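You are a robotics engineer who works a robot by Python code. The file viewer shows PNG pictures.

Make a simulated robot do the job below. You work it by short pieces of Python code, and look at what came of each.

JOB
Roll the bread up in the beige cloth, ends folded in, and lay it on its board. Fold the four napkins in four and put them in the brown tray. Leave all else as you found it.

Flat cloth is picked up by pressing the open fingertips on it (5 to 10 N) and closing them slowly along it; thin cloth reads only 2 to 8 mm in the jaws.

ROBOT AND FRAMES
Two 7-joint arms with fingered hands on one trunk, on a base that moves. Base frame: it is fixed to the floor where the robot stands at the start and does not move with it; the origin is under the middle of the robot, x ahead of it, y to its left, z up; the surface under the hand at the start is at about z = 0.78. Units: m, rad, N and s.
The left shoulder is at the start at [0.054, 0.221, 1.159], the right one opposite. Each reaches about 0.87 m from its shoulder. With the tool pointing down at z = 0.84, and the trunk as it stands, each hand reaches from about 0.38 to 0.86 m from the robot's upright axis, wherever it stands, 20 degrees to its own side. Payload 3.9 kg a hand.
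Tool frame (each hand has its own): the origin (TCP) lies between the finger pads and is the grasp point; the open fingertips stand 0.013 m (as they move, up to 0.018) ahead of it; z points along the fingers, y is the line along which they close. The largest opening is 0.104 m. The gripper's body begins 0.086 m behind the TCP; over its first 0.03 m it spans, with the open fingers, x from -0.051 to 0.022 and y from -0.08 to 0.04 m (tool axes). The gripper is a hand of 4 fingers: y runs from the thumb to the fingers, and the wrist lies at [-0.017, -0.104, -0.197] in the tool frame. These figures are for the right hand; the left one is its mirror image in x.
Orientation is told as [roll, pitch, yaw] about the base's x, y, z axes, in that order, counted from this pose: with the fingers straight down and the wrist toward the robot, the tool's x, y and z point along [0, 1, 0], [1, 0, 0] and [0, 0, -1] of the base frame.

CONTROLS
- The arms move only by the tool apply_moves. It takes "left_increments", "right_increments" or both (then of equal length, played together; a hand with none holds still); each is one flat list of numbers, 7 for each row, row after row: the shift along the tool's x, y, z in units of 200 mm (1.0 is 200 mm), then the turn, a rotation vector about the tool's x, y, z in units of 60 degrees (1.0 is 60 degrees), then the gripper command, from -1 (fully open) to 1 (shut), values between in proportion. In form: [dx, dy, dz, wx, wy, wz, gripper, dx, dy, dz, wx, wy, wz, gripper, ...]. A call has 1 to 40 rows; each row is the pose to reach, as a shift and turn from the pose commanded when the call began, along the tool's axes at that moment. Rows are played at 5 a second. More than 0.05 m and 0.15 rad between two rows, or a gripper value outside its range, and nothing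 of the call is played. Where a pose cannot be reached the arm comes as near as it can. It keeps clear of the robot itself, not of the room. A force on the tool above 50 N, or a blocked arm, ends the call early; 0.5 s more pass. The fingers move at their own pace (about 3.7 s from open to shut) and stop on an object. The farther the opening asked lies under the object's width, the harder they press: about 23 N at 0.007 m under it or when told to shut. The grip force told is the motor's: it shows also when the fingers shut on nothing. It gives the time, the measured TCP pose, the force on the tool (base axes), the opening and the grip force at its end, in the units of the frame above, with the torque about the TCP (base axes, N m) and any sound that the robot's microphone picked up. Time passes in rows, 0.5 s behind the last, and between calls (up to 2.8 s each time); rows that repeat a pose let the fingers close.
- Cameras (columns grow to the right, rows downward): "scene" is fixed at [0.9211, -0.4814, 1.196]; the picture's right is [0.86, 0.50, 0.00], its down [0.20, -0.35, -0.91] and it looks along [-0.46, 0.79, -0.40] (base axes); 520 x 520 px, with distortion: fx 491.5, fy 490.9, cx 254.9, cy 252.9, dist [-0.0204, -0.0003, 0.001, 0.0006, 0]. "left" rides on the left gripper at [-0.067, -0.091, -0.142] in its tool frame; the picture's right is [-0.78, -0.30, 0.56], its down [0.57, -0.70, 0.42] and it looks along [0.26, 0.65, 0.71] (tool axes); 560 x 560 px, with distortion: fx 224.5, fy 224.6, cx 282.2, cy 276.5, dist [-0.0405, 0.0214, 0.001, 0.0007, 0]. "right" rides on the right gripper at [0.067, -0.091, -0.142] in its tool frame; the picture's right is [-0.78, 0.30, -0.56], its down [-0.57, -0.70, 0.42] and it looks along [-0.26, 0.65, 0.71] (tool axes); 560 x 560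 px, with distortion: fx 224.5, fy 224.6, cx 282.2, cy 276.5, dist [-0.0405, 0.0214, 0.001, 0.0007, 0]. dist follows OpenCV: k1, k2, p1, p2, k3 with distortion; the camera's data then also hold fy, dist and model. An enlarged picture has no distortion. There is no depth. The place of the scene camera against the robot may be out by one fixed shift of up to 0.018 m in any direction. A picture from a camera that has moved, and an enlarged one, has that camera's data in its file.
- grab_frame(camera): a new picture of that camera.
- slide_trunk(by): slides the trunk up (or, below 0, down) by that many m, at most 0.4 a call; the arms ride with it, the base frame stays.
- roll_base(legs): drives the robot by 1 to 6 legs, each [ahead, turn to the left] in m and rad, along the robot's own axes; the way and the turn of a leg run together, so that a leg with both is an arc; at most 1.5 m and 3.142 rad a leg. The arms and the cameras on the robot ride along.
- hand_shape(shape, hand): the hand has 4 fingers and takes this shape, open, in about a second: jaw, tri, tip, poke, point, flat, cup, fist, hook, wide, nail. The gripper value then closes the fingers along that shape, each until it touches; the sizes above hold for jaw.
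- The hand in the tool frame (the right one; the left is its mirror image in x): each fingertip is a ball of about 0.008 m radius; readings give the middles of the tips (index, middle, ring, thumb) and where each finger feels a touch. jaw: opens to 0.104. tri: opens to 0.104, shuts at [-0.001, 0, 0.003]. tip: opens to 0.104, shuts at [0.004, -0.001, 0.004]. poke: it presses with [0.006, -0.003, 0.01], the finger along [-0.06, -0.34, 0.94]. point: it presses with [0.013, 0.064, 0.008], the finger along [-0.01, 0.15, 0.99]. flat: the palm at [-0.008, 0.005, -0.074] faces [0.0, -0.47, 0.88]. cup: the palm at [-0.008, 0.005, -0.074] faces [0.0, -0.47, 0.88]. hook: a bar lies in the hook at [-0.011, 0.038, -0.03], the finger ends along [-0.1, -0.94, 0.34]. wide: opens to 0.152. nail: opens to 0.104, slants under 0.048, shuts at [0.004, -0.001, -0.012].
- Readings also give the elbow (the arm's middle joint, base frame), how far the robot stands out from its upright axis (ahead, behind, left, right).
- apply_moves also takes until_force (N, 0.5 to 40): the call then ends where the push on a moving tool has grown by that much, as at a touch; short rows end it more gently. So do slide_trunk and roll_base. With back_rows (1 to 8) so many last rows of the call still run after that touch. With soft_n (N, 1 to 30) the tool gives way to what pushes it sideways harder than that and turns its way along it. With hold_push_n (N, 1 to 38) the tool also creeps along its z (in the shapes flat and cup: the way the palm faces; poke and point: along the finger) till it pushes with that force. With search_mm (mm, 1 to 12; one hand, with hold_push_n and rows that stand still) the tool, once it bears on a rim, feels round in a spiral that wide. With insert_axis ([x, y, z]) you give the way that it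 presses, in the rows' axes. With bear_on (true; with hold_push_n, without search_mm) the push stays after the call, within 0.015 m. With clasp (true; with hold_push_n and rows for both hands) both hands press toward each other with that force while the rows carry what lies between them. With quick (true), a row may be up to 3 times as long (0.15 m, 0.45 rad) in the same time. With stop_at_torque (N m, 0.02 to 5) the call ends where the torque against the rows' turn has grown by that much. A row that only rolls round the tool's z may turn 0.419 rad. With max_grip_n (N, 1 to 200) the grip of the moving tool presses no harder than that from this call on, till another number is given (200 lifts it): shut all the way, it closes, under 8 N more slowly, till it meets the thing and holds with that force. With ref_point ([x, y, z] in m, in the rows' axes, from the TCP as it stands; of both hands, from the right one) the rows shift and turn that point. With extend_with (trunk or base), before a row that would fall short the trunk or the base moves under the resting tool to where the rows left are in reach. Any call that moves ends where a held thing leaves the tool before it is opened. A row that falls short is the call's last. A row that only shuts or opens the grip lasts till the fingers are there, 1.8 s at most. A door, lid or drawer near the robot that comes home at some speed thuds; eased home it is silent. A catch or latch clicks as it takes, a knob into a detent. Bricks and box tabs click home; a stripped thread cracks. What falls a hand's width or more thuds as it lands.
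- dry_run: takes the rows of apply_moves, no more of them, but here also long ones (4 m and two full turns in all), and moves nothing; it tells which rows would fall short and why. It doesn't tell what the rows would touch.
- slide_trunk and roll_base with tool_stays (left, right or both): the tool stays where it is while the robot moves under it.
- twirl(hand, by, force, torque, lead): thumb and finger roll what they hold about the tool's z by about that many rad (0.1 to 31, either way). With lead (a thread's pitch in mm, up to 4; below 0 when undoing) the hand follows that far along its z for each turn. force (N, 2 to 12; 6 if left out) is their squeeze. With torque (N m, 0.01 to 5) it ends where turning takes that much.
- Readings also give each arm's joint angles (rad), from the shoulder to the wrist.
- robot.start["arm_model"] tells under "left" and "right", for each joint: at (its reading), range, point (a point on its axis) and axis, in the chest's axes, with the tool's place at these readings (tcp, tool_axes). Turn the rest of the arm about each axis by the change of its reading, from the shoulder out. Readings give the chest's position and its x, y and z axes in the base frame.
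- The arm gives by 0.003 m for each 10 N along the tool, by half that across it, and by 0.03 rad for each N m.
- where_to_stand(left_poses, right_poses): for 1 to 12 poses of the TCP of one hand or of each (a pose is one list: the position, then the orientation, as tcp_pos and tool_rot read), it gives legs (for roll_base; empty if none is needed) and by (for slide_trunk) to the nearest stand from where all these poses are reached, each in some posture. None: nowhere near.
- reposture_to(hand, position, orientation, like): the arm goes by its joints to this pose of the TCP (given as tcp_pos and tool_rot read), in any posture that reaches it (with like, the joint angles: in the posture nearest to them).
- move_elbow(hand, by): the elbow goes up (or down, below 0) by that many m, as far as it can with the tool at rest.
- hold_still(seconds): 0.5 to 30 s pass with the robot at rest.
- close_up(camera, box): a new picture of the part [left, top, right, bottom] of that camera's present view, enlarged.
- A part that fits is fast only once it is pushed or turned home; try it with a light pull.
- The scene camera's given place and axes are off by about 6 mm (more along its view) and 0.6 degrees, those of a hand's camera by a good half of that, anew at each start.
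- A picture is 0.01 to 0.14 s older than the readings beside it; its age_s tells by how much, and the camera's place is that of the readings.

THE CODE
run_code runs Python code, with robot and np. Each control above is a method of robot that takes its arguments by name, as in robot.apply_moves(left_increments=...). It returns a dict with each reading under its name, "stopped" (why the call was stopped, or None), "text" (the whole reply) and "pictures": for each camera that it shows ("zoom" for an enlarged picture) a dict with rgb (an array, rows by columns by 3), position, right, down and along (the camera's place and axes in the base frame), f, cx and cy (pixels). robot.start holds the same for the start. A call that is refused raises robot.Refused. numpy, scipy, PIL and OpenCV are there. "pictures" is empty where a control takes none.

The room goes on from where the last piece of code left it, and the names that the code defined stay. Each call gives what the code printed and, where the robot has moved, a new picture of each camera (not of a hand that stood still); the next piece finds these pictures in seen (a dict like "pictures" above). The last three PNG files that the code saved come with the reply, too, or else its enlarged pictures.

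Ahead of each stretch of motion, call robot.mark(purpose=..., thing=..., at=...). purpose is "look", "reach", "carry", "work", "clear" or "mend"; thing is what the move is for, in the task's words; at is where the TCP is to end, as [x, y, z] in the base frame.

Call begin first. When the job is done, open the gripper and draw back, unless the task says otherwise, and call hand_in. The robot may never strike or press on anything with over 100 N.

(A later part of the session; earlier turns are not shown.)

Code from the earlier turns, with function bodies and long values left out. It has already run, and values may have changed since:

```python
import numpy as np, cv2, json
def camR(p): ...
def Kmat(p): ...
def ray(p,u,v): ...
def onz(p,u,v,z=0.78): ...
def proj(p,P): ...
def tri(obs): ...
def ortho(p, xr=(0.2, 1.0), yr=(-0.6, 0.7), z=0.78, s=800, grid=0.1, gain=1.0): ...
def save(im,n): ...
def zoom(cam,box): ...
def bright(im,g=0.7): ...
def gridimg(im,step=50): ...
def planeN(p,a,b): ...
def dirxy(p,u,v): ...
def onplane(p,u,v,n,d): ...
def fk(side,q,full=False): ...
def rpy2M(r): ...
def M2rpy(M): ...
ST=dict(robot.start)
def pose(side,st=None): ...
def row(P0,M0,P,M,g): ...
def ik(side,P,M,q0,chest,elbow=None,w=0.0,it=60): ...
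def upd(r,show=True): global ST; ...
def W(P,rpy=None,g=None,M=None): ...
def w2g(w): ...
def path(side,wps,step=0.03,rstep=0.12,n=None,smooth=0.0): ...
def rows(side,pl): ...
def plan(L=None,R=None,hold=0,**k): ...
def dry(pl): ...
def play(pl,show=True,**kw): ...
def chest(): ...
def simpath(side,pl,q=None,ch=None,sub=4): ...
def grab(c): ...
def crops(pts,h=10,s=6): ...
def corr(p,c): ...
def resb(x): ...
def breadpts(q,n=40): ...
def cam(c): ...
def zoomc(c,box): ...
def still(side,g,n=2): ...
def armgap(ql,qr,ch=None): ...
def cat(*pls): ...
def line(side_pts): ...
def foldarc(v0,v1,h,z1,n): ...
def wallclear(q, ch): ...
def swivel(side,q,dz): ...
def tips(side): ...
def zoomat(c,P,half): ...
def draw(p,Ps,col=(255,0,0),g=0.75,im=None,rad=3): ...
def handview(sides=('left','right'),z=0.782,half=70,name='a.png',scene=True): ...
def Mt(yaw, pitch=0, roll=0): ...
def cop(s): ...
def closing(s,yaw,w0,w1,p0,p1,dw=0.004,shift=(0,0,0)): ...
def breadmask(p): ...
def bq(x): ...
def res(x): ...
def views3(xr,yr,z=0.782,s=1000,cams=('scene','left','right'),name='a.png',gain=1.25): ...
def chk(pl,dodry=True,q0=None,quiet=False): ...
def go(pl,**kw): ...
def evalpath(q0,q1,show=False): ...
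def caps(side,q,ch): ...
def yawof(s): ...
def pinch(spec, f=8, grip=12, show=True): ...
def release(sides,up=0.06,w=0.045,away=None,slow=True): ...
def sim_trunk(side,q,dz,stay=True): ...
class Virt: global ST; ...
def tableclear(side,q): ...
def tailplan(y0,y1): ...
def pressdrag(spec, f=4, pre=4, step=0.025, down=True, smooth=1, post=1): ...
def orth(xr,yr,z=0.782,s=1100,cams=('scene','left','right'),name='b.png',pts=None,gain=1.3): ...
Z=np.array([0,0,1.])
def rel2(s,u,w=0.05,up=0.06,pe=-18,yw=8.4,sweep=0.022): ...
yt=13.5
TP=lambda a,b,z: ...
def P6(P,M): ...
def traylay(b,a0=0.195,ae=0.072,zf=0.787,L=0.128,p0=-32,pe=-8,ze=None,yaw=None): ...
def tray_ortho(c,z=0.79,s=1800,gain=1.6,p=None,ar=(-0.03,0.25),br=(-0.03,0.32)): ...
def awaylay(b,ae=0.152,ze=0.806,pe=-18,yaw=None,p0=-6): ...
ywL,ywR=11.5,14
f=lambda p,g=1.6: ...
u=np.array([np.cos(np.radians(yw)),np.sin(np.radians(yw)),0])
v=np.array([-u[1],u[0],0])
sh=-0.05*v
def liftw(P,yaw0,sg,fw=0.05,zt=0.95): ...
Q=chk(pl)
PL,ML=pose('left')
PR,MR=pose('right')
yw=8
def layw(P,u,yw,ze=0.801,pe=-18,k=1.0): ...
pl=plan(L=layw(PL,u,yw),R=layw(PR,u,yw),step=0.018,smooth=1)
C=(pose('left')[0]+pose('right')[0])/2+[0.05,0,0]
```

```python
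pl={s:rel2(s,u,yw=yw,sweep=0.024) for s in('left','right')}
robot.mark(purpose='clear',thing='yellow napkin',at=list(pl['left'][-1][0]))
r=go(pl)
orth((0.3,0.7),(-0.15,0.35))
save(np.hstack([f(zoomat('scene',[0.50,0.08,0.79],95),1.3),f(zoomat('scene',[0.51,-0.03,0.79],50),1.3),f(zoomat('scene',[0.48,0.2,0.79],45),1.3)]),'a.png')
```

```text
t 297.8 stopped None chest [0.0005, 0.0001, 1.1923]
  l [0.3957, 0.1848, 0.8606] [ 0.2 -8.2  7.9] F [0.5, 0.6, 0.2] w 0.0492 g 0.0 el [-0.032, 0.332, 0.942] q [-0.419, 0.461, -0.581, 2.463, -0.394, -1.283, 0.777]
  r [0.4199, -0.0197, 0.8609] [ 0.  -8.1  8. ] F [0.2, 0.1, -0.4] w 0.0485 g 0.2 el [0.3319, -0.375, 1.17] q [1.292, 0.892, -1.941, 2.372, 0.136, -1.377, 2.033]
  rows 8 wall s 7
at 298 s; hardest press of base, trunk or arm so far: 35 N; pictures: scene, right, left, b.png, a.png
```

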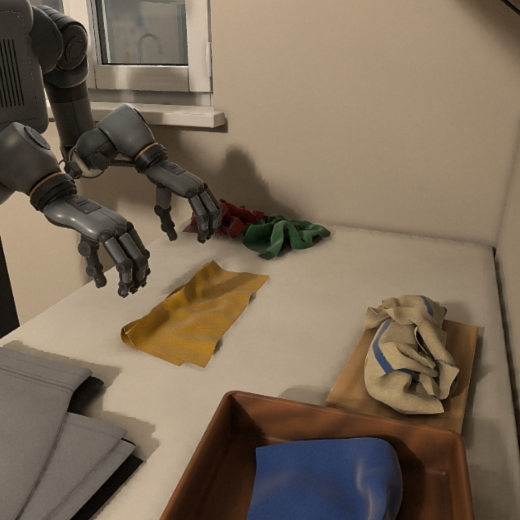

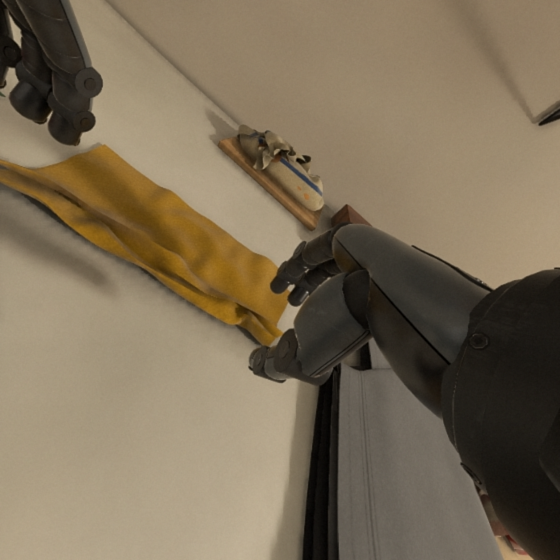

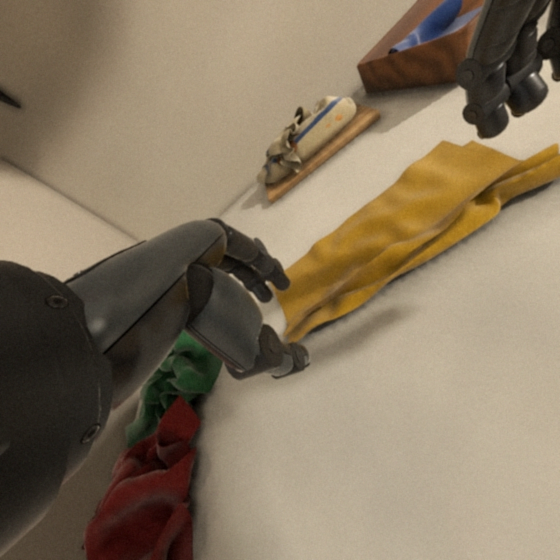

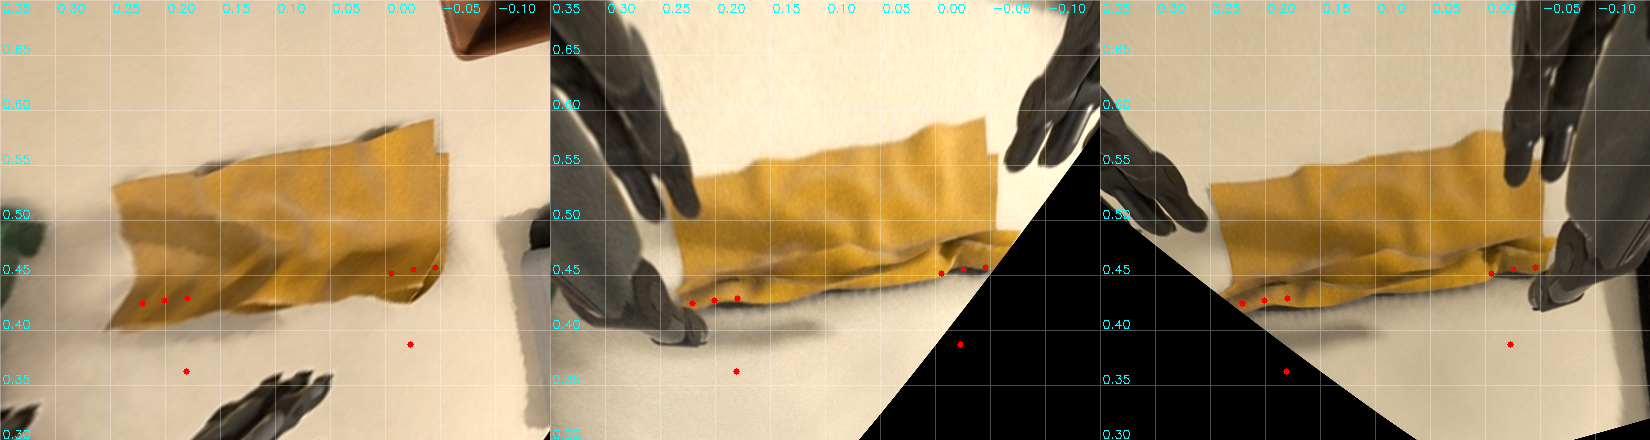

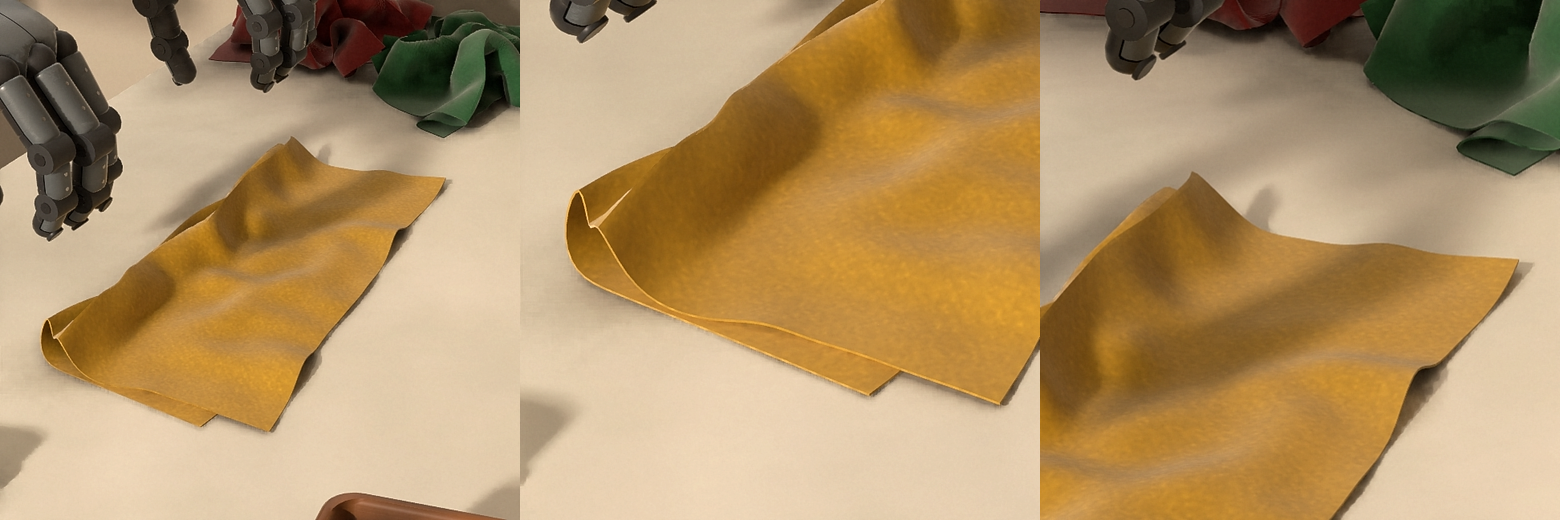

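```python
g3=w2g(0.03); fo=0.023
def crease(apex,yaw,h=0.812):
    # apex: xy of the standing fold; fingers come down on it from the far side
    A=np.r_[apex,0]-fo*u
    return [W(A+0.012*u+0.86*Z,M=Mt(yaw,-2),g=g3),W(A+0.024*u+0.832*Z,M=Mt(yaw,0)),W(A+0.004*u+0.812*Z),W(A-0.012*u+0.799*Z)]
robot.mark(purpose='work',thing='yellow napkin: press the fold flat',at=[0.39,0.175,0.794])
pl=plan(L=crease((0.428,0.178),yw),R=crease((0.457,-0.015),yw+2),step=0.014)
Q=chk(pl)
r=go(pl)
PL,ML=pose('left'); PR,MR=pose('right')
pl={s:[(np.r_[(P_-0.001*k*u+sg*0.0005*k*v)[:2],0.796],M_,g3) for k in(1,2,3,4,5,6,6)] for s,P_,M_,sg in(('left',PL,ML,1),('right',PR,MR,-1))}
r=go(pl,hold_push_n=4)
orth((0.3,0.7),(-0.15,0.35))
save(np.hstack([f(zoomat('scene',[0.50,0.08,0.79],95),1.3),f(zoomat('scene',[0.51,-0.03,0.79],50),1.3),f(zoomat('scene',[0.48,0.2,0.79],45),1.3)]),'a.png')
```

```text
left err 0.0000 margin [0.78 0.79 1.98 0.08 2.55 0.55 2.22] elbow [-0.02   0.321  0.933] q [-0.37  0.42 -0.59  2.31 -0.31 -1.29  0.78] wall,sill [0.096 0.056]
  right err 0.0000 margin [1.62 1.24 0.61 0.17 2.51 0.71 1.02] elbow [ 0.334 -0.367  1.15 ] q [ 1.24  0.84 -1.96  2.22  0.21 -1.2   1.98] 
  gap (0.02, 8, 8) row 3 of 8
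  dry: every row is in reach
t 299.7 stopped None chest [-0.0001, -0.0002, 1.1929]
  l [0.3925, 0.1733, 0.7983] [-0.2 -0.1  7.9] F [0.3, 0.3, 0.2] w 0.0298 g 0.1 el [-0.0219, 0.32, 0.9341] q [-0.384, 0.414, -0.586, 2.307, -0.307, -1.281, 0.775]
  r [0.4218, -0.0194, 0.7981] [-0.2 -0.2 10.2] F [0.2, -0.3, 0.3] w 0.0308 g 0.2 el [0.3351, -0.365, 1.152] q [1.244, 0.833, -1.967, 2.211, 0.211, -1.203, 1.983]
  rows 8 wall s 4
t 301.7 stopped None chest [-0.0005, -0.0001, 1.1929]
  l [0.3872, 0.1753, 0.7938] [-0.4 -0.5  7.9] F [1.0, 0.3, 5.1] w 0.0282 g 0.1 el [-0.031, 0.321, 0.937] q [-0.412, 0.421, -0.586, 2.307, -0.321, -1.248, 0.784]
  r [0.4175, -0.0225, 0.7934] [-0.2 -0.4 10.3] F [1.3, 0.1, 3.6] w 0.0299 g 0.1 el [0.3322, -0.367, 1.1472] q [1.227, 0.836, -1.976, 2.211, 0.182, -1.204, 1.988]
  rows 7 wall s 5
at 302 s; hardest press of base, trunk or arm so far: 35 N; pictures: scene, right, left, b.png, a.png
```

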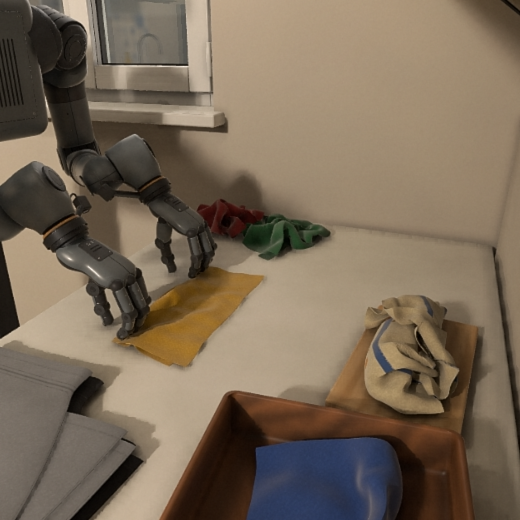

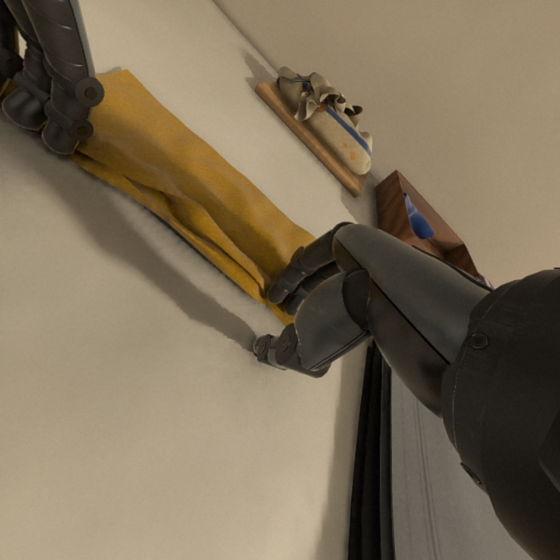

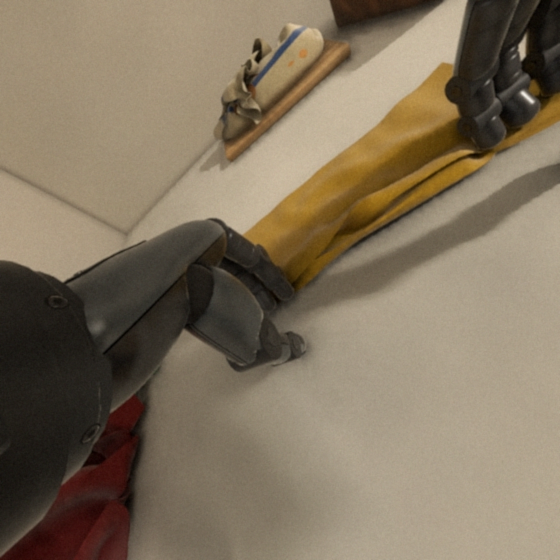

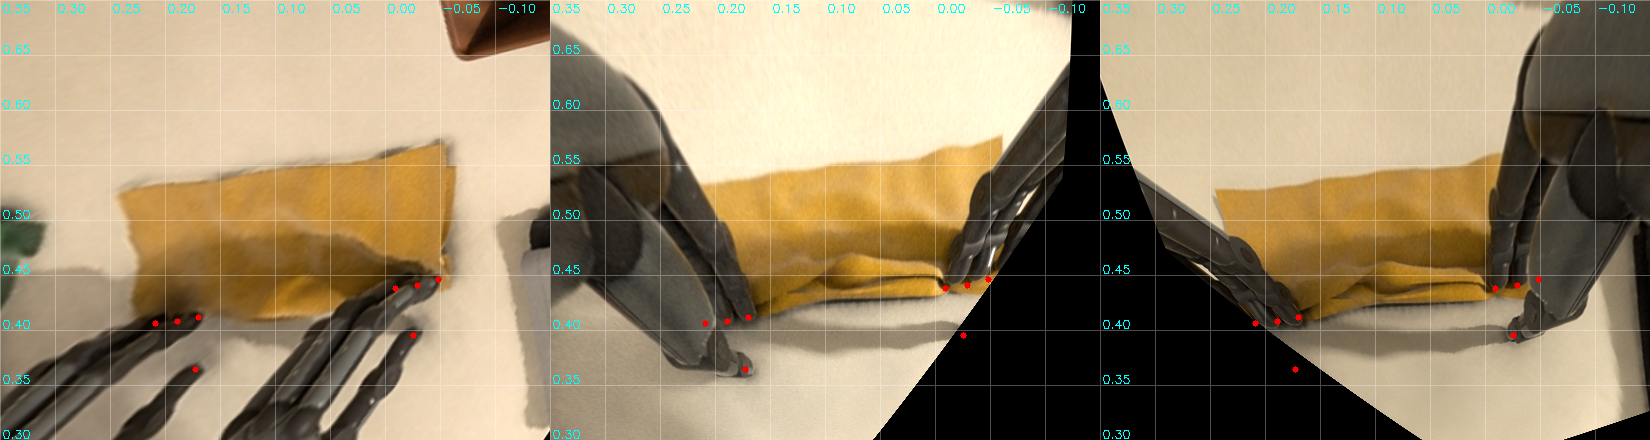

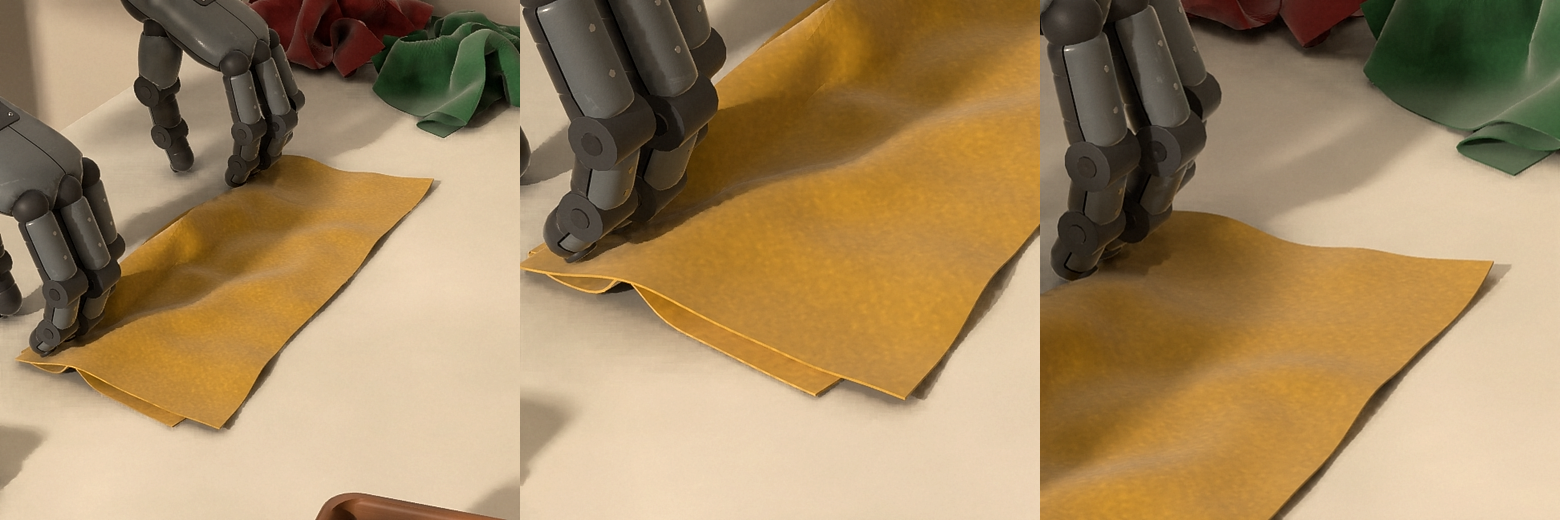

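```python
C2=np.array([0.479,0.088,0.0]); y2=96; g2=w2g(0.06); b2=0.205
PL,ML=pose('left'); PR,MR=pose('right')
plA=plan(L=[W(PL+0.03*Z),W([0.47,0.24,0.88],M=Mt(18,-5),g=0.6),W([0.69,0.37,0.96],M=Mt(32,-12),g=0.8)],R=[W(PR+0.03*Z),W([0.44,0.0,0.865],M=Mt(40,-3)),W(C2+0.85*Z,M=Mt(y2-8,-1),g=g2),W(C2+0.809*Z,M=Mt(y2,-0.6))],smooth=1)
Q=chk(plA); ql,qr=Q['left'][-1],Q['right'][-1]; print(min(tableclear('left',q) for q in Q['left']))
with Virt(0,ql,qr):
    plB=plan(R=[W(C2+0.93*Z),W([0.50,0.06,0.975],M=Mt(82,-4)),W([0.58,-0.08,0.99],M=Mt(50,-6)),W(TP(-0.04,b2,0.99),M=Mt(yt,-6))],smooth=1)
    Q=chk(plB,dodry=False); qr=Q['right'][-1]
for dz in(-0.08,-0.115,-0.14):
    ql2=sim_trunk('left',ql,dz); qr2=sim_trunk('right',qr,dz)
    with Virt(dz,ql2,qr2):
        print(dz,wallclear(ql2,chest()),tableclear('left',ql2),ql2.round(2),qr2.round(2))
        for pe,ae in((-22,0.135),(-28,0.135),(-28,0.145)):
            plC=plan(R=awaylay(b2,ae=ae,pe=pe),smooth=1); o=simpath('right',plC['right'],sub=2)
            print('   ',pe,ae,'err %.4f'%max(x[1] for x in o),o[-1][0].round(2),min(tableclear('right',x[0]) for x in o))
```

```text
left err 0.0000 margin [0.77 0.78 2.   0.14 2.58 0.51 2.23] elbow [0.246 0.331 0.984] q [ 0.51  0.46 -0.13  1.56 -0.06 -1.38  0.77] wall,sill [0.097 0.055]
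  right err 0.0000 margin [1.16 0.84 0.22 0.22 2.32 0.78 1.04] elbow [ 0.378 -0.223  1.255] q [ 1.76  0.44 -2.34  1.59  0.51  0.31  1.04] 
  gap (0.029, 8, 8) row 1 of 14
  dry: every row is in reach
0.083
  right err 0.1606 margin [0.78 0.87 0.02 0.53 2.17 1.57 0.69] elbow [ 0.273 -0.408  1.334] q [ 1.97  1.21 -2.55  1.41 -0.1   0.23  2.31] 
  gap (0.107, 2, 5) row 4 of 21
-0.08 (0.12, 0.078) 0.07 [ 0.64  0.5  -0.09  1.6  -0.   -1.54  0.7 ] [ 2.13  1.25 -2.55  1.35 -0.35  0.42  2.58]
    -22 0.135 err 0.0233 [ 1.4   0.54 -2.55  0.54  1.32  0.32  1.32] 0.013
    -28 0.135 err 0.0045 [ 1.27  0.49 -2.36  0.37  1.37  0.31  1.11] -0.011
    -28 0.145 err 0.0327 [ 1.37  0.52 -2.37  0.55  1.6   0.27  0.88] -0.007
-0.115 (0.121, 0.089) 0.051 [ 0.71  0.51 -0.08  1.6   0.02 -1.6   0.68] [ 2.19  1.26 -2.55  1.32 -0.4   0.5   2.63]
    -22 0.135 err 0.0454 [ 1.37  0.52 -2.55  0.37  1.13  0.38  1.61] -0.001
    -28 0.135 err 0.0004 [ 1.18  0.53 -1.66  0.23  0.21  0.34  1.63] -0.025
    -28 0.145 err 0.0037 [ 1.32  0.51 -2.41  0.36  1.26  0.32  1.28] -0.023
-0.14 (0.123, 0.098) 0.039 [ 0.76  0.52 -0.07  1.59  0.04 -1.64  0.66] [ 2.23  1.25 -2.55  1.29 -0.42  0.56  2.66]
    -22 0.135 err 0.0011 [ 1.33  0.57 -2.27  0.28  0.53  0.41  1.87] -0.001
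    -28 0.135 err 0.0000 [ 1.21  0.67 -1.6   0.44  0.04  0.27  1.74] -0.025
    -28 0.145 err 0.0012 [ 1.27  0.56 -2.    0.28  0.55  0.33  1.61] -0.025
at 302 s; hardest press of base, trunk or arm so far: 35 N; pictures: scene
```

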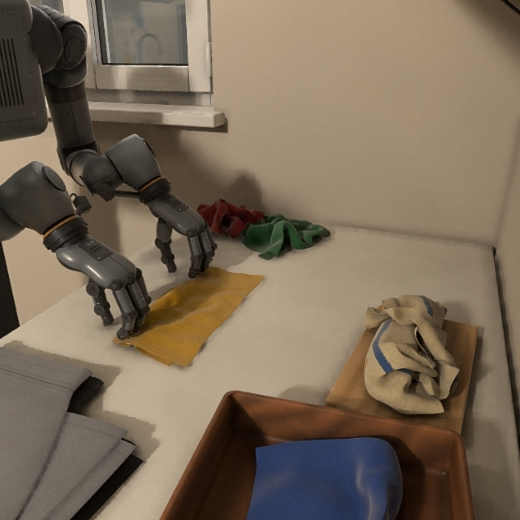

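```python
robot.mark(purpose='reach',thing='yellow napkin, middle for the second fold',at=list(C2+0.809*Z))
r=go(plA)
orth((0.3,0.7),(-0.15,0.35),cams=('scene','right'))
handview(('right',))
ql,qr=ST['left_joint angles'],ST['right_joint angles']
for nm,wp in {'a':[W(C2+0.93*Z),W([0.50,0.06,0.975],M=Mt(82,-4)),W([0.58,-0.08,0.99],M=Mt(50,-6))],'b':[W(C2+0.90*Z),W([0.485,0.07,0.955],M=Mt(80,-4)),W([0.52,0.0,0.975],M=Mt(45,-8)),W([0.60,-0.15,0.985],M=Mt(20,-12))],'c':[W(C2+0.90*Z),W([0.485,0.07,0.955],M=Mt(80,-4)),W([0.50,0.03,0.975],M=Mt(45,-3)),W([0.56,-0.10,0.985],M=Mt(15,-3))]}.items():
    plB=plan(R=wp+[W(TP(-0.04,b2,0.985),M=Mt(yt,-10))],smooth=1); print(nm); Q=chk(plB)
```

```text
t 305.7 stopped None chest [0.0001, 0.0, 1.193]
  l [0.6903, 0.3705, 0.9542] [  0.5 -11.6  31.9] F [0.3, 0.3, 0.3] w 0.0106 g 0.0 el [0.2459, 0.328, 0.982] q [0.511, 0.445, -0.122, 1.55, -0.072, -1.372, 0.761]
  r [0.4786, 0.087, 0.8067] [ 0.1 -0.6 95.8] F [0.3, -0.1, 0.0] w 0.0586 g 0.0 el [0.3779, -0.2232, 1.2558] q [1.765, 0.435, -2.349, 1.593, 0.541, 0.307, 1.007]
  rows 14 wall s 6
a
  right err 0.0120 margin [0.8  0.86 0.02 0.52 1.98 1.58 1.69] elbow [ 0.265 -0.415  1.336] q [ 1.99  1.25 -2.55  1.64  0.89 -0.01  1.31] 
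  gap (0.106, 2, 5) row 4 of 21
  dry: every row is in reach
b
  right err 0.0000 margin [0.9  0.86 0.03 0.31 1.87 1.52 1.44] elbow [ 0.264 -0.416  1.335] q [ 1.98  1.26 -2.53  1.65  0.99 -0.04  1.19] 
  gap (0.113, 2, 5) row 4 of 24
  dry: every row is in reach
c
  right err 0.0044 margin [0.89 0.86 0.02 0.28 1.95 1.39 1.34] elbow [ 0.265 -0.415  1.336] q [ 1.99  1.25 -2.55  1.64  0.92 -0.02  1.28] 
  gap (0.113, 2, 5) row 4 of 25
  dry: every row is in reach
at 306 s; hardest press of base, trunk or arm so far: 35 N; pictures: scene, right, left, b.png, a.png
```

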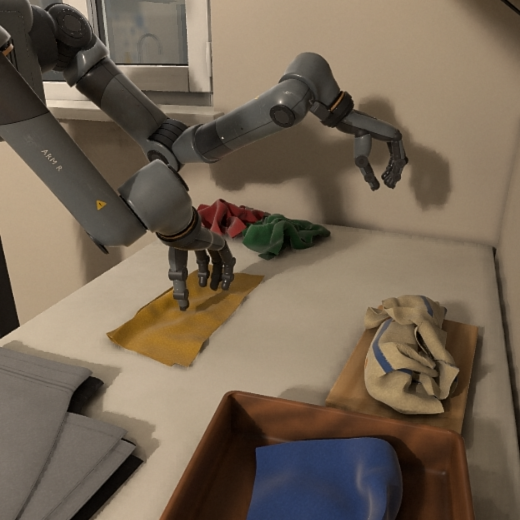

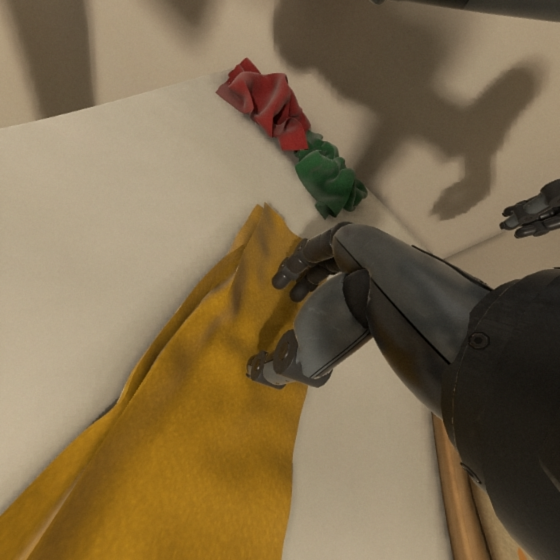

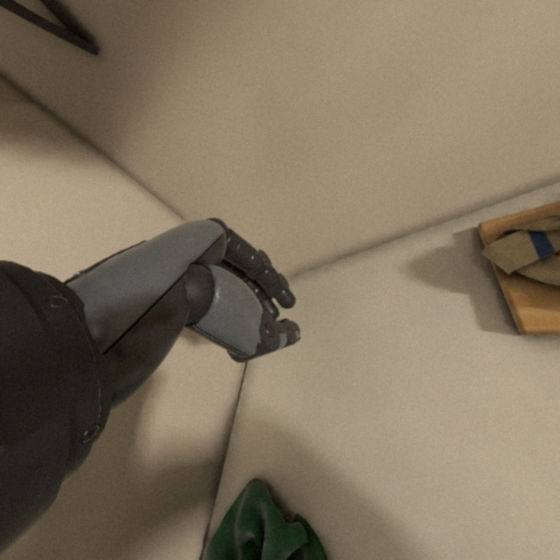

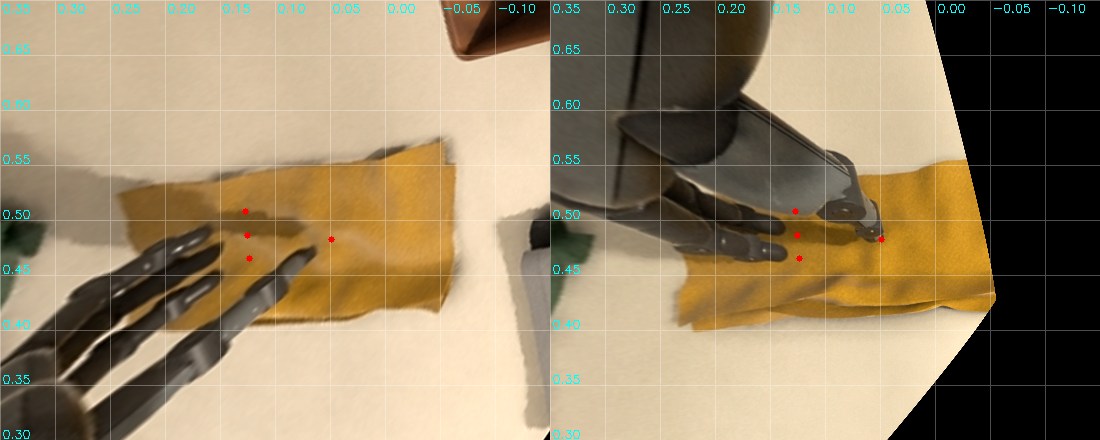

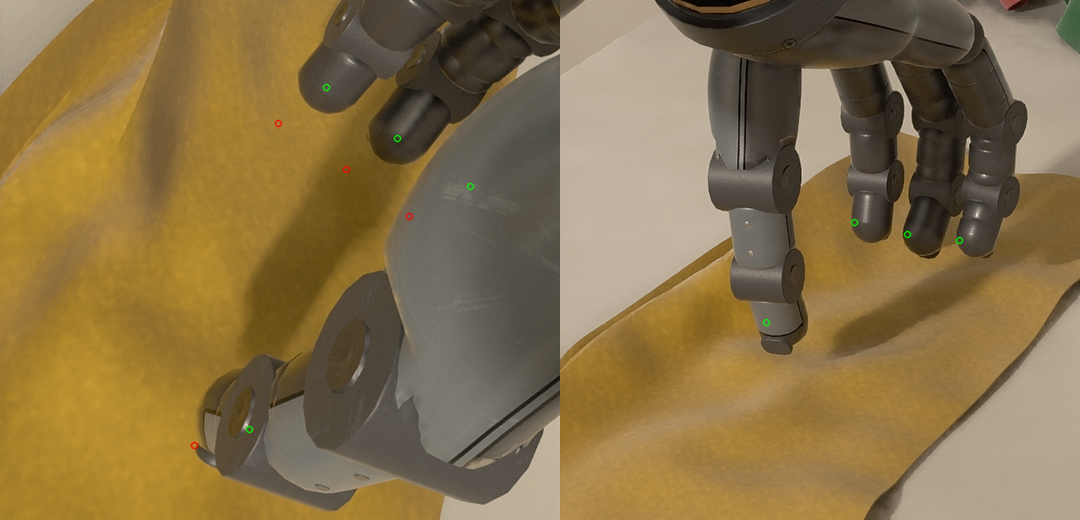

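```python
robot.mark(purpose='work',thing='yellow napkin: pinch for the second fold',at=[0.467,0.086,0.794])
r=pinch({'right':dict(off=(-0.0115,-0.001),yaw=y2,z=0.7975)},f=8,grip=12)
orth((0.3,0.7),(-0.15,0.35),cams=('scene','right'))
handview(('right',))
```

```text
t 310.0 stopped None chest [-0.0008, -0.0001, 1.1931]
  l [0.6897, 0.3702, 0.9548] [  0.4 -11.7  31.9] F [0.0, 0.3, 0.6] w 0.0106 g 0.0 el [0.2459, 0.328, 0.982] q [0.511, 0.445, -0.122, 1.55, -0.072, -1.372, 0.759]
  r [0.4669, 0.0879, 0.7898] [ 0.1 -2.5 96.1] F [-0.3, 0.1, 9.5] w 0.0094 g 11.9 el [0.38, -0.2361, 1.2331] q [1.681, 0.457, -2.302, 1.597, 0.524, 0.274, 0.949]
  rows 19 wall s 14
right cop [0.0102 0.01  ] [[0.0077, 0.0101, 0.0029], [-0.0103, 0.0113, 0.0031], [-0.0297, 0.0079, 0.001], [0.001, -0.0059, 0.0016]]
at 310 s; hardest press of base, trunk or arm so far: 35 N; pictures: scene, right, b.png, a.png
```

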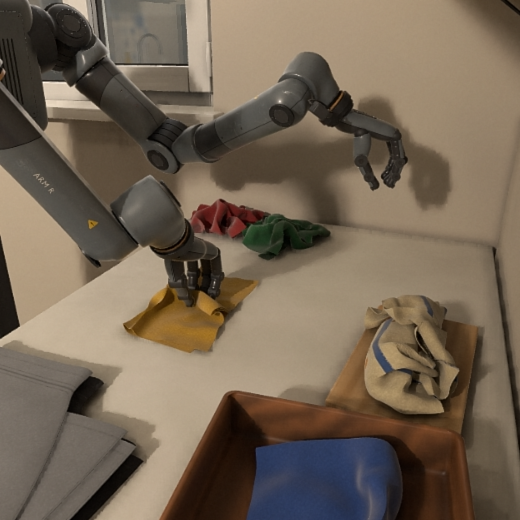

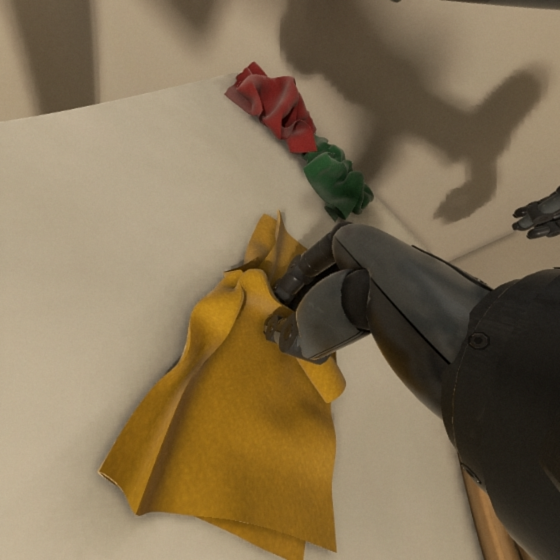

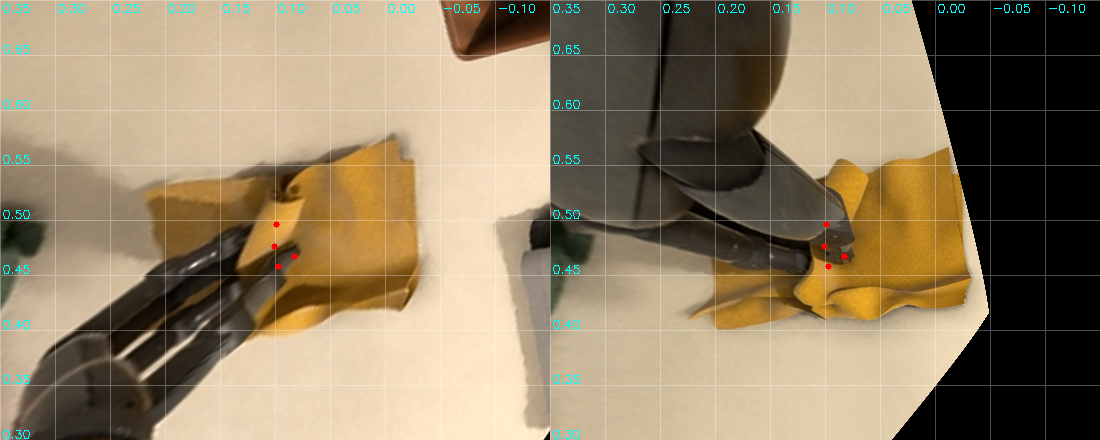

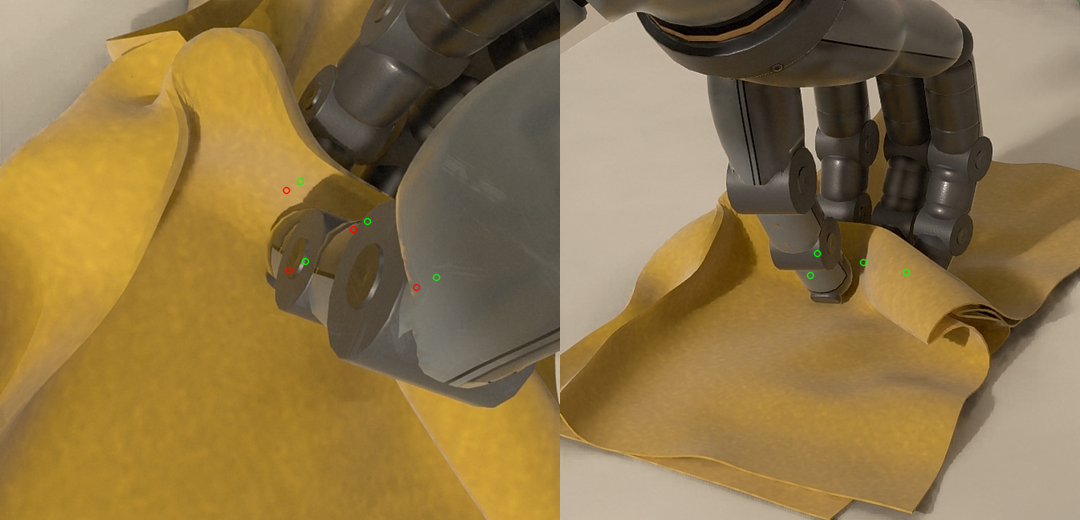

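```python
PR,MR=pose('right')
robot.mark(purpose='carry',thing='yellow napkin to the brown tray',at=list(TP(0.13,b2,0.808)))
pl=plan(R=[W(PR+0.02*Z),W(PR+0.115*Z),W([0.48,0.07,0.96],M=Mt(82,-4)),W([0.51,0.01,0.975],M=Mt(50,-6))],step=0.022,rstep=0.1,smooth=1)
r=go(pl,max_grip_n=16)
print(ST['right_fingertips'])
C=pose('right')[0]-[0,0,0.07]
save(np.hstack([zoomat('scene',C,75)['rgb'],zoomat('right',C,110)['rgb'][20:540]]),'a.png')
```

```text
t 313.3 stopped None chest [0.0002, -0.0004, 1.1929]
  l [0.6904, 0.3701, 0.9542] [  0.5 -11.6  31.9] F [0.7, 0.0, 0.4] w 0.0106 g 0.1 el [0.2471, 0.328, 0.982] q [0.511, 0.445, -0.122, 1.55, -0.072, -1.372, 0.759]
  r [0.5106, 0.0088, 0.9709] [-0.2 -6.1 49.7] F [0.2, 0.3, -0.4] w 0.0071 g 16.4 el [0.3089, -0.366, 1.3361] q [1.937, 1.047, -2.166, 2.183, 0.574, -0.328, 1.417]
  rows 14 wall s 12
[[0.0077, 0.0101, 0.0029], [-0.0112, 0.0098, 0.003], [-0.0304, 0.0052, 0.0008], [0.0004, -0.0044, 0.001]]
at 314 s; hardest press of base, trunk or arm so far: 35 N; pictures: scene, right, a.png
```

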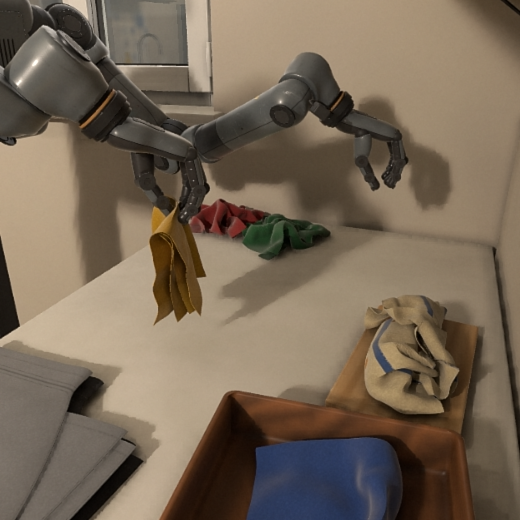

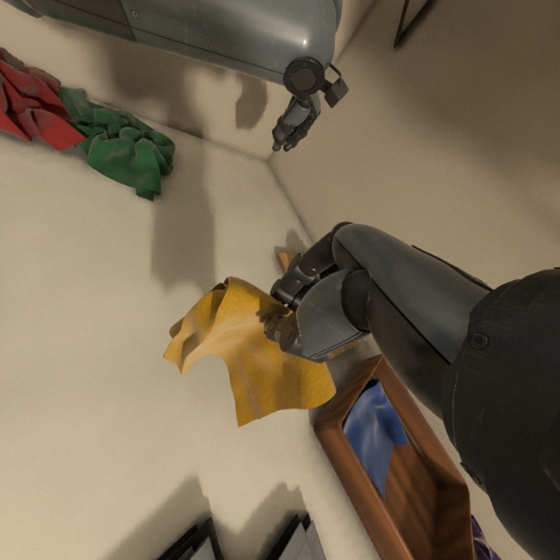

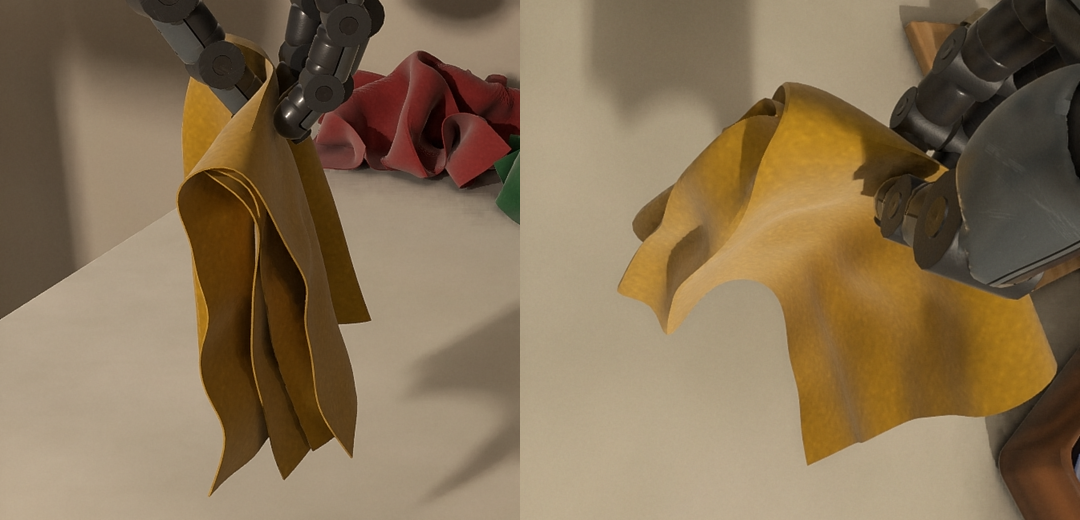

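```python
pl=plan(R=[W([0.60,-0.15,0.995],M=Mt(22,-10)),W(TP(-0.035,b2,0.995),M=Mt(yt,-10))],step=0.025,rstep=0.1,smooth=1)
Q=chk(pl)
r=go(pl)
ql,qr=ST['left_joint angles'],ST['right_joint angles']
ok=True
for dz in(-0.05,-0.1,-0.135):
    q_=sim_trunk('left',ql,dz)
    with Virt(dz,q_,sim_trunk('right',qr,dz)):
        print(dz,wallclear(q_,chest()),tableclear('left',q_),np.round(ST['right_joint angles'],2)); ok&=wallclear(q_,chest())[1]>0.03 and tableclear('left',q_)>0.025
if ok:
    r=robot.slide_trunk(by=-0.135,tool_stays='both'); upd(r)
    print(wallclear(ST['left_joint angles'],chest()),tableclear('left',ST['left_joint angles']))
    for pe,ae in((-20,0.13),(-25,0.13),(-25,0.14),(-30,0.14),(-30,0.15)):
        plC=plan(R=awaylay(b2,ae=ae,pe=pe,ze=0.808),smooth=1); o=simpath('right',plC['right'],sub=2)
        print('   ',pe,ae,'err %.4f'%max(x[1] for x in o),o[-1][0].round(2),dry(plC)[:120])
C=pose('right')[0]-[0,0,0.07]
save(np.hstack([zoomat('scene',C,130)['rgb'],zoomat('right',C,110)['rgb'][20:540]]),'a.png')
```

```text
right err 0.0513 margin [0.92 1.19 0.02 0.32 1.8  1.58 1.51] elbow [ 0.269 -0.404  1.348] q [ 2.05  1.21 -2.55  1.64  1.06 -0.01  1.18] 
  gap (0.191, 9, 5) row 1 of 16
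  dry: every row is in reach
t 318.2 stopped None chest [0.0005, -0.0003, 1.1924]
  l [0.6906, 0.3699, 0.9535] [  0.5 -11.6  31.9] F [0.2, 0.3, 0.5] w 0.0106 g 0.1 el [0.2469, 0.3278, 0.9812] q [0.511, 0.445, -0.122, 1.55, -0.072, -1.372, 0.759]
  r [0.7032, -0.3286, 0.9945] [ 0.  -9.7 13.7] F [0.1, -0.5, -0.2] w 0.0071 g 16.5 el [0.2541, -0.439, 1.3049] q [1.778, 1.354, -2.122, 1.667, 1.382, -0.283, 0.672]
  rows 16 wall s 15
-0.05 (0.123, 0.075) 0.085 [ 1.87  1.39 -2.08  1.68  1.57 -0.4   0.5 ]
-0.1 (0.124, 0.089) 0.056 [ 1.94  1.42 -2.03  1.66  1.7  -0.52  0.39]
-0.135 (0.126, 0.101) 0.038 [ 1.99  1.43 -1.99  1.63  1.77 -0.6   0.33]
t 320.9 stopped None chest [0.0003, 0.0, 1.0597]
  l [0.6909, 0.3712, 0.9547] [  0.4 -11.6  32. ] F [0.3, 0.1, 0.6] w 0.0106 g 0.1 el [0.2971, 0.3348, 0.9031] q [0.742, 0.52, -0.072, 1.592, 0.033, -1.632, 0.663]
  r [0.703, -0.3282, 0.997] [-0.3 -9.8 13.7] F [0.3, 0.1, -0.3] w 0.0071 g 15.8 el [0.2291, -0.439, 1.2081] q [1.986, 1.431, -1.993, 1.635, 1.756, -0.595, 0.344]
(0.122, 0.096) 0.041
    -20 0.13 err 0.0000 [ 1.36  0.66 -1.51  0.56  2.   -0.36 -0.26] every row is in reach
    -25 0.13 err 0.0000 [ 1.34  0.75 -1.58  0.74  1.89 -0.18 -0.08] every row is in reach
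    -25 0.14 err 0.0000 [ 1.3   0.64 -1.37  0.54  1.94 -0.29 -0.33] every row is in reach
    -30 0.14 err 0.0000 [ 1.41  0.69 -2.05  0.71  1.49  0.16  0.69] every row is in reach
    -30 0.15 err 0.0002 [ 1.23  0.57 -1.04  0.45  1.84 -0.29 -0.54] every row is in reach
at 321 s; hardest press of base, trunk or arm so far: 35 N; pictures: scene, right, a.png
```

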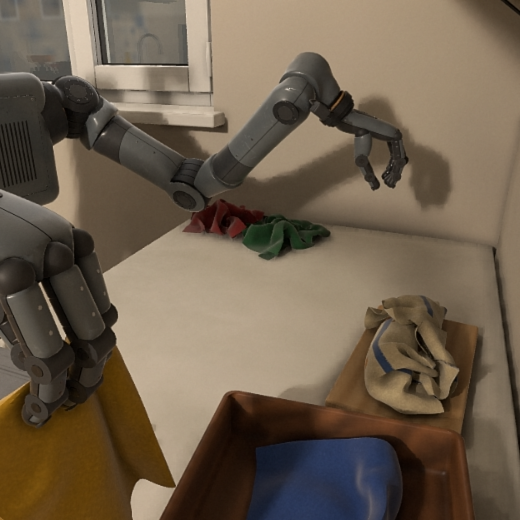

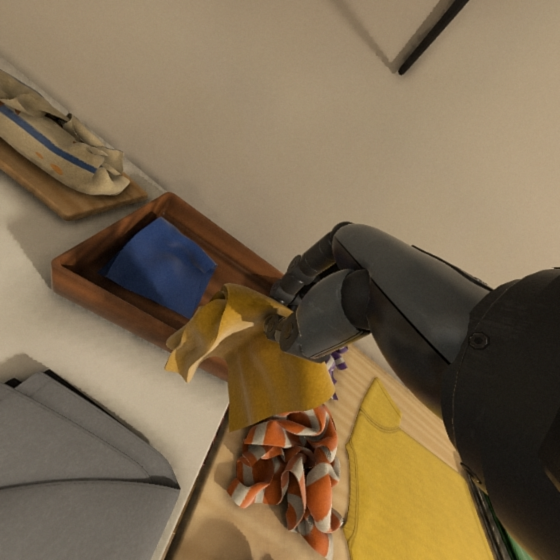

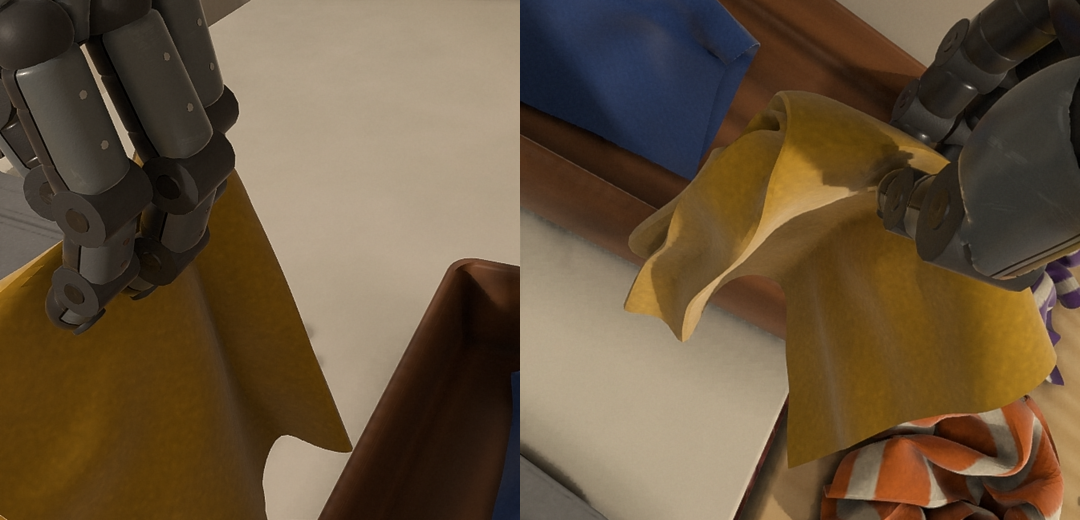

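```python
pl=plan(R=[W(TP(-0.058,b2,0.975),M=Mt(yt,-6)),W(TP(-0.055,b2,0.945),M=Mt(yt,-5)),W(TP(-0.01,b2,0.932),M=Mt(yt,-5)),W(TP(0.04,b2,0.915),M=Mt(yt,-7))],step=0.014,rstep=0.07,smooth=1)
r=go(pl)
C=pose('right')[0]+[-0.03,0,-0.05]
save(zoomat('right',C,130)['rgb'],'a.png')
save(tray_ortho('right',0.85,ar=(-0.1,0.25),br=(-0.03,0.35)),'b.png')
```

```text
t 324.3 stopped None chest [0.0004, 0.0001, 1.0571]
  l [0.6904, 0.371, 0.9542] [  0.4 -11.6  32. ] F [0.1, 0.1, 0.3] w 0.0106 g 0.0 el [0.2979, 0.3349, 0.9012] q [0.745, 0.52, -0.072, 1.593, 0.033, -1.635, 0.663]
  r [0.775, -0.3115, 0.913] [ 0.  -6.9 13.8] F [-0.3, 0.0, -0.3] w 0.0071 g 16.0 el [0.3099, -0.3879, 1.1621] q [1.74, 1.101, -1.894, 1.232, 1.902, -0.552, 0.185]
  rows 12 wall s 10
at 325 s; hardest press of base, trunk or arm so far: 35 N; pictures: scene, right, a.png, b.png
```

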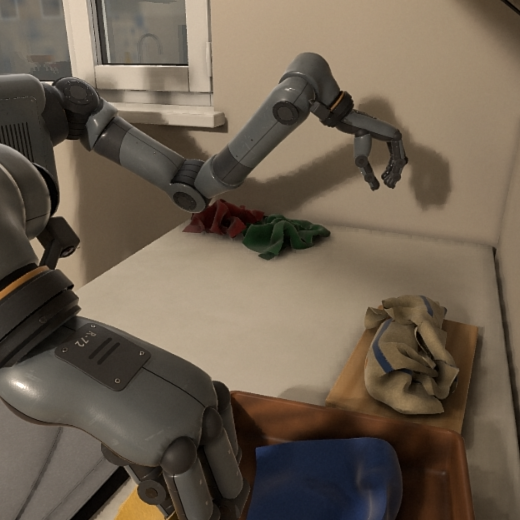

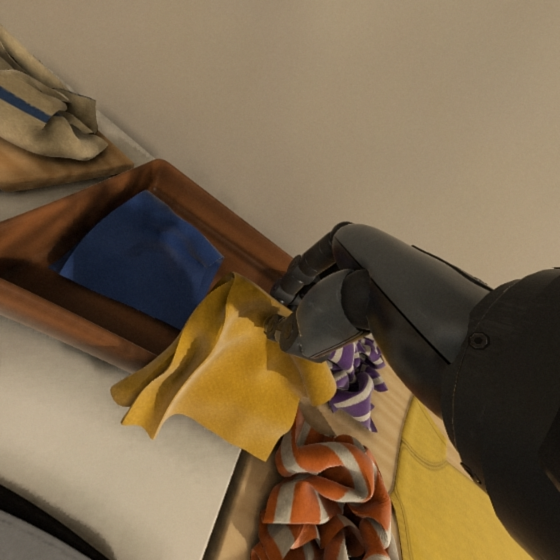

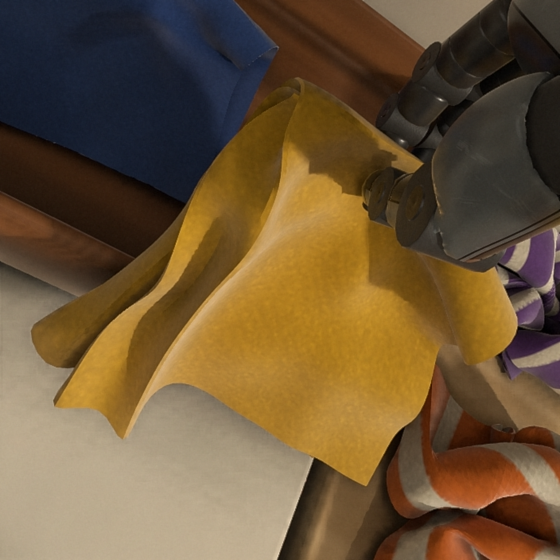

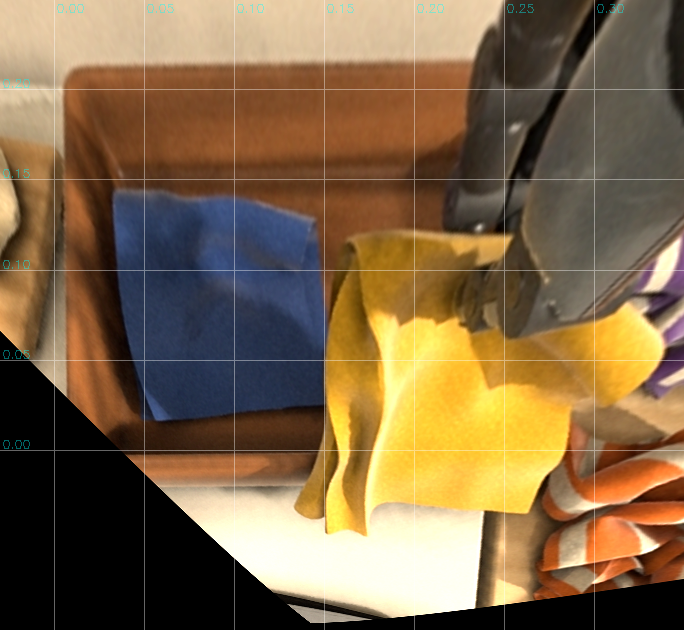

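```python
b2=0.193
pl=plan(R=[W(TP(0.08,0.196,0.893),M=Mt(yt,-12)),W(TP(0.118,b2,0.858),M=Mt(yt,-19)),W(TP(0.134,b2,0.826),M=Mt(yt,-24)),W(TP(0.14,b2,0.808),M=Mt(yt,-25))],step=0.013,rstep=0.06,smooth=1)
r=go(pl)
C=pose('right')[0]+[-0.05,0,0]
save(zoomat('right',C,170)['rgb'],'a.png')
save(tray_ortho('right',0.79),'b.png')
```

```text
t 327.5 stopped None chest [0.0006, 0.0, 1.058]
  l [0.6907, 0.3709, 0.9541] [  0.4 -11.6  32. ] F [0.4, 0.3, 0.3] w 0.0106 g 0.2 el [0.2971, 0.3349, 0.902] q [0.744, 0.52, -0.072, 1.593, 0.031, -1.634, 0.663]
  r [0.8694, -0.2771, 0.8089] [  0.1 -25.3  13.2] F [0.3, -0.3, 0.1] w 0.007 g 16.5 el [0.361, -0.3189, 1.04] q [1.349, 0.702, -1.592, 0.698, 1.864, -0.178, -0.044]
  rows 12 wall s 17
at 327 s; hardest press of base, trunk or arm so far: 35 N; pictures: scene, right, a.png, b.png
```

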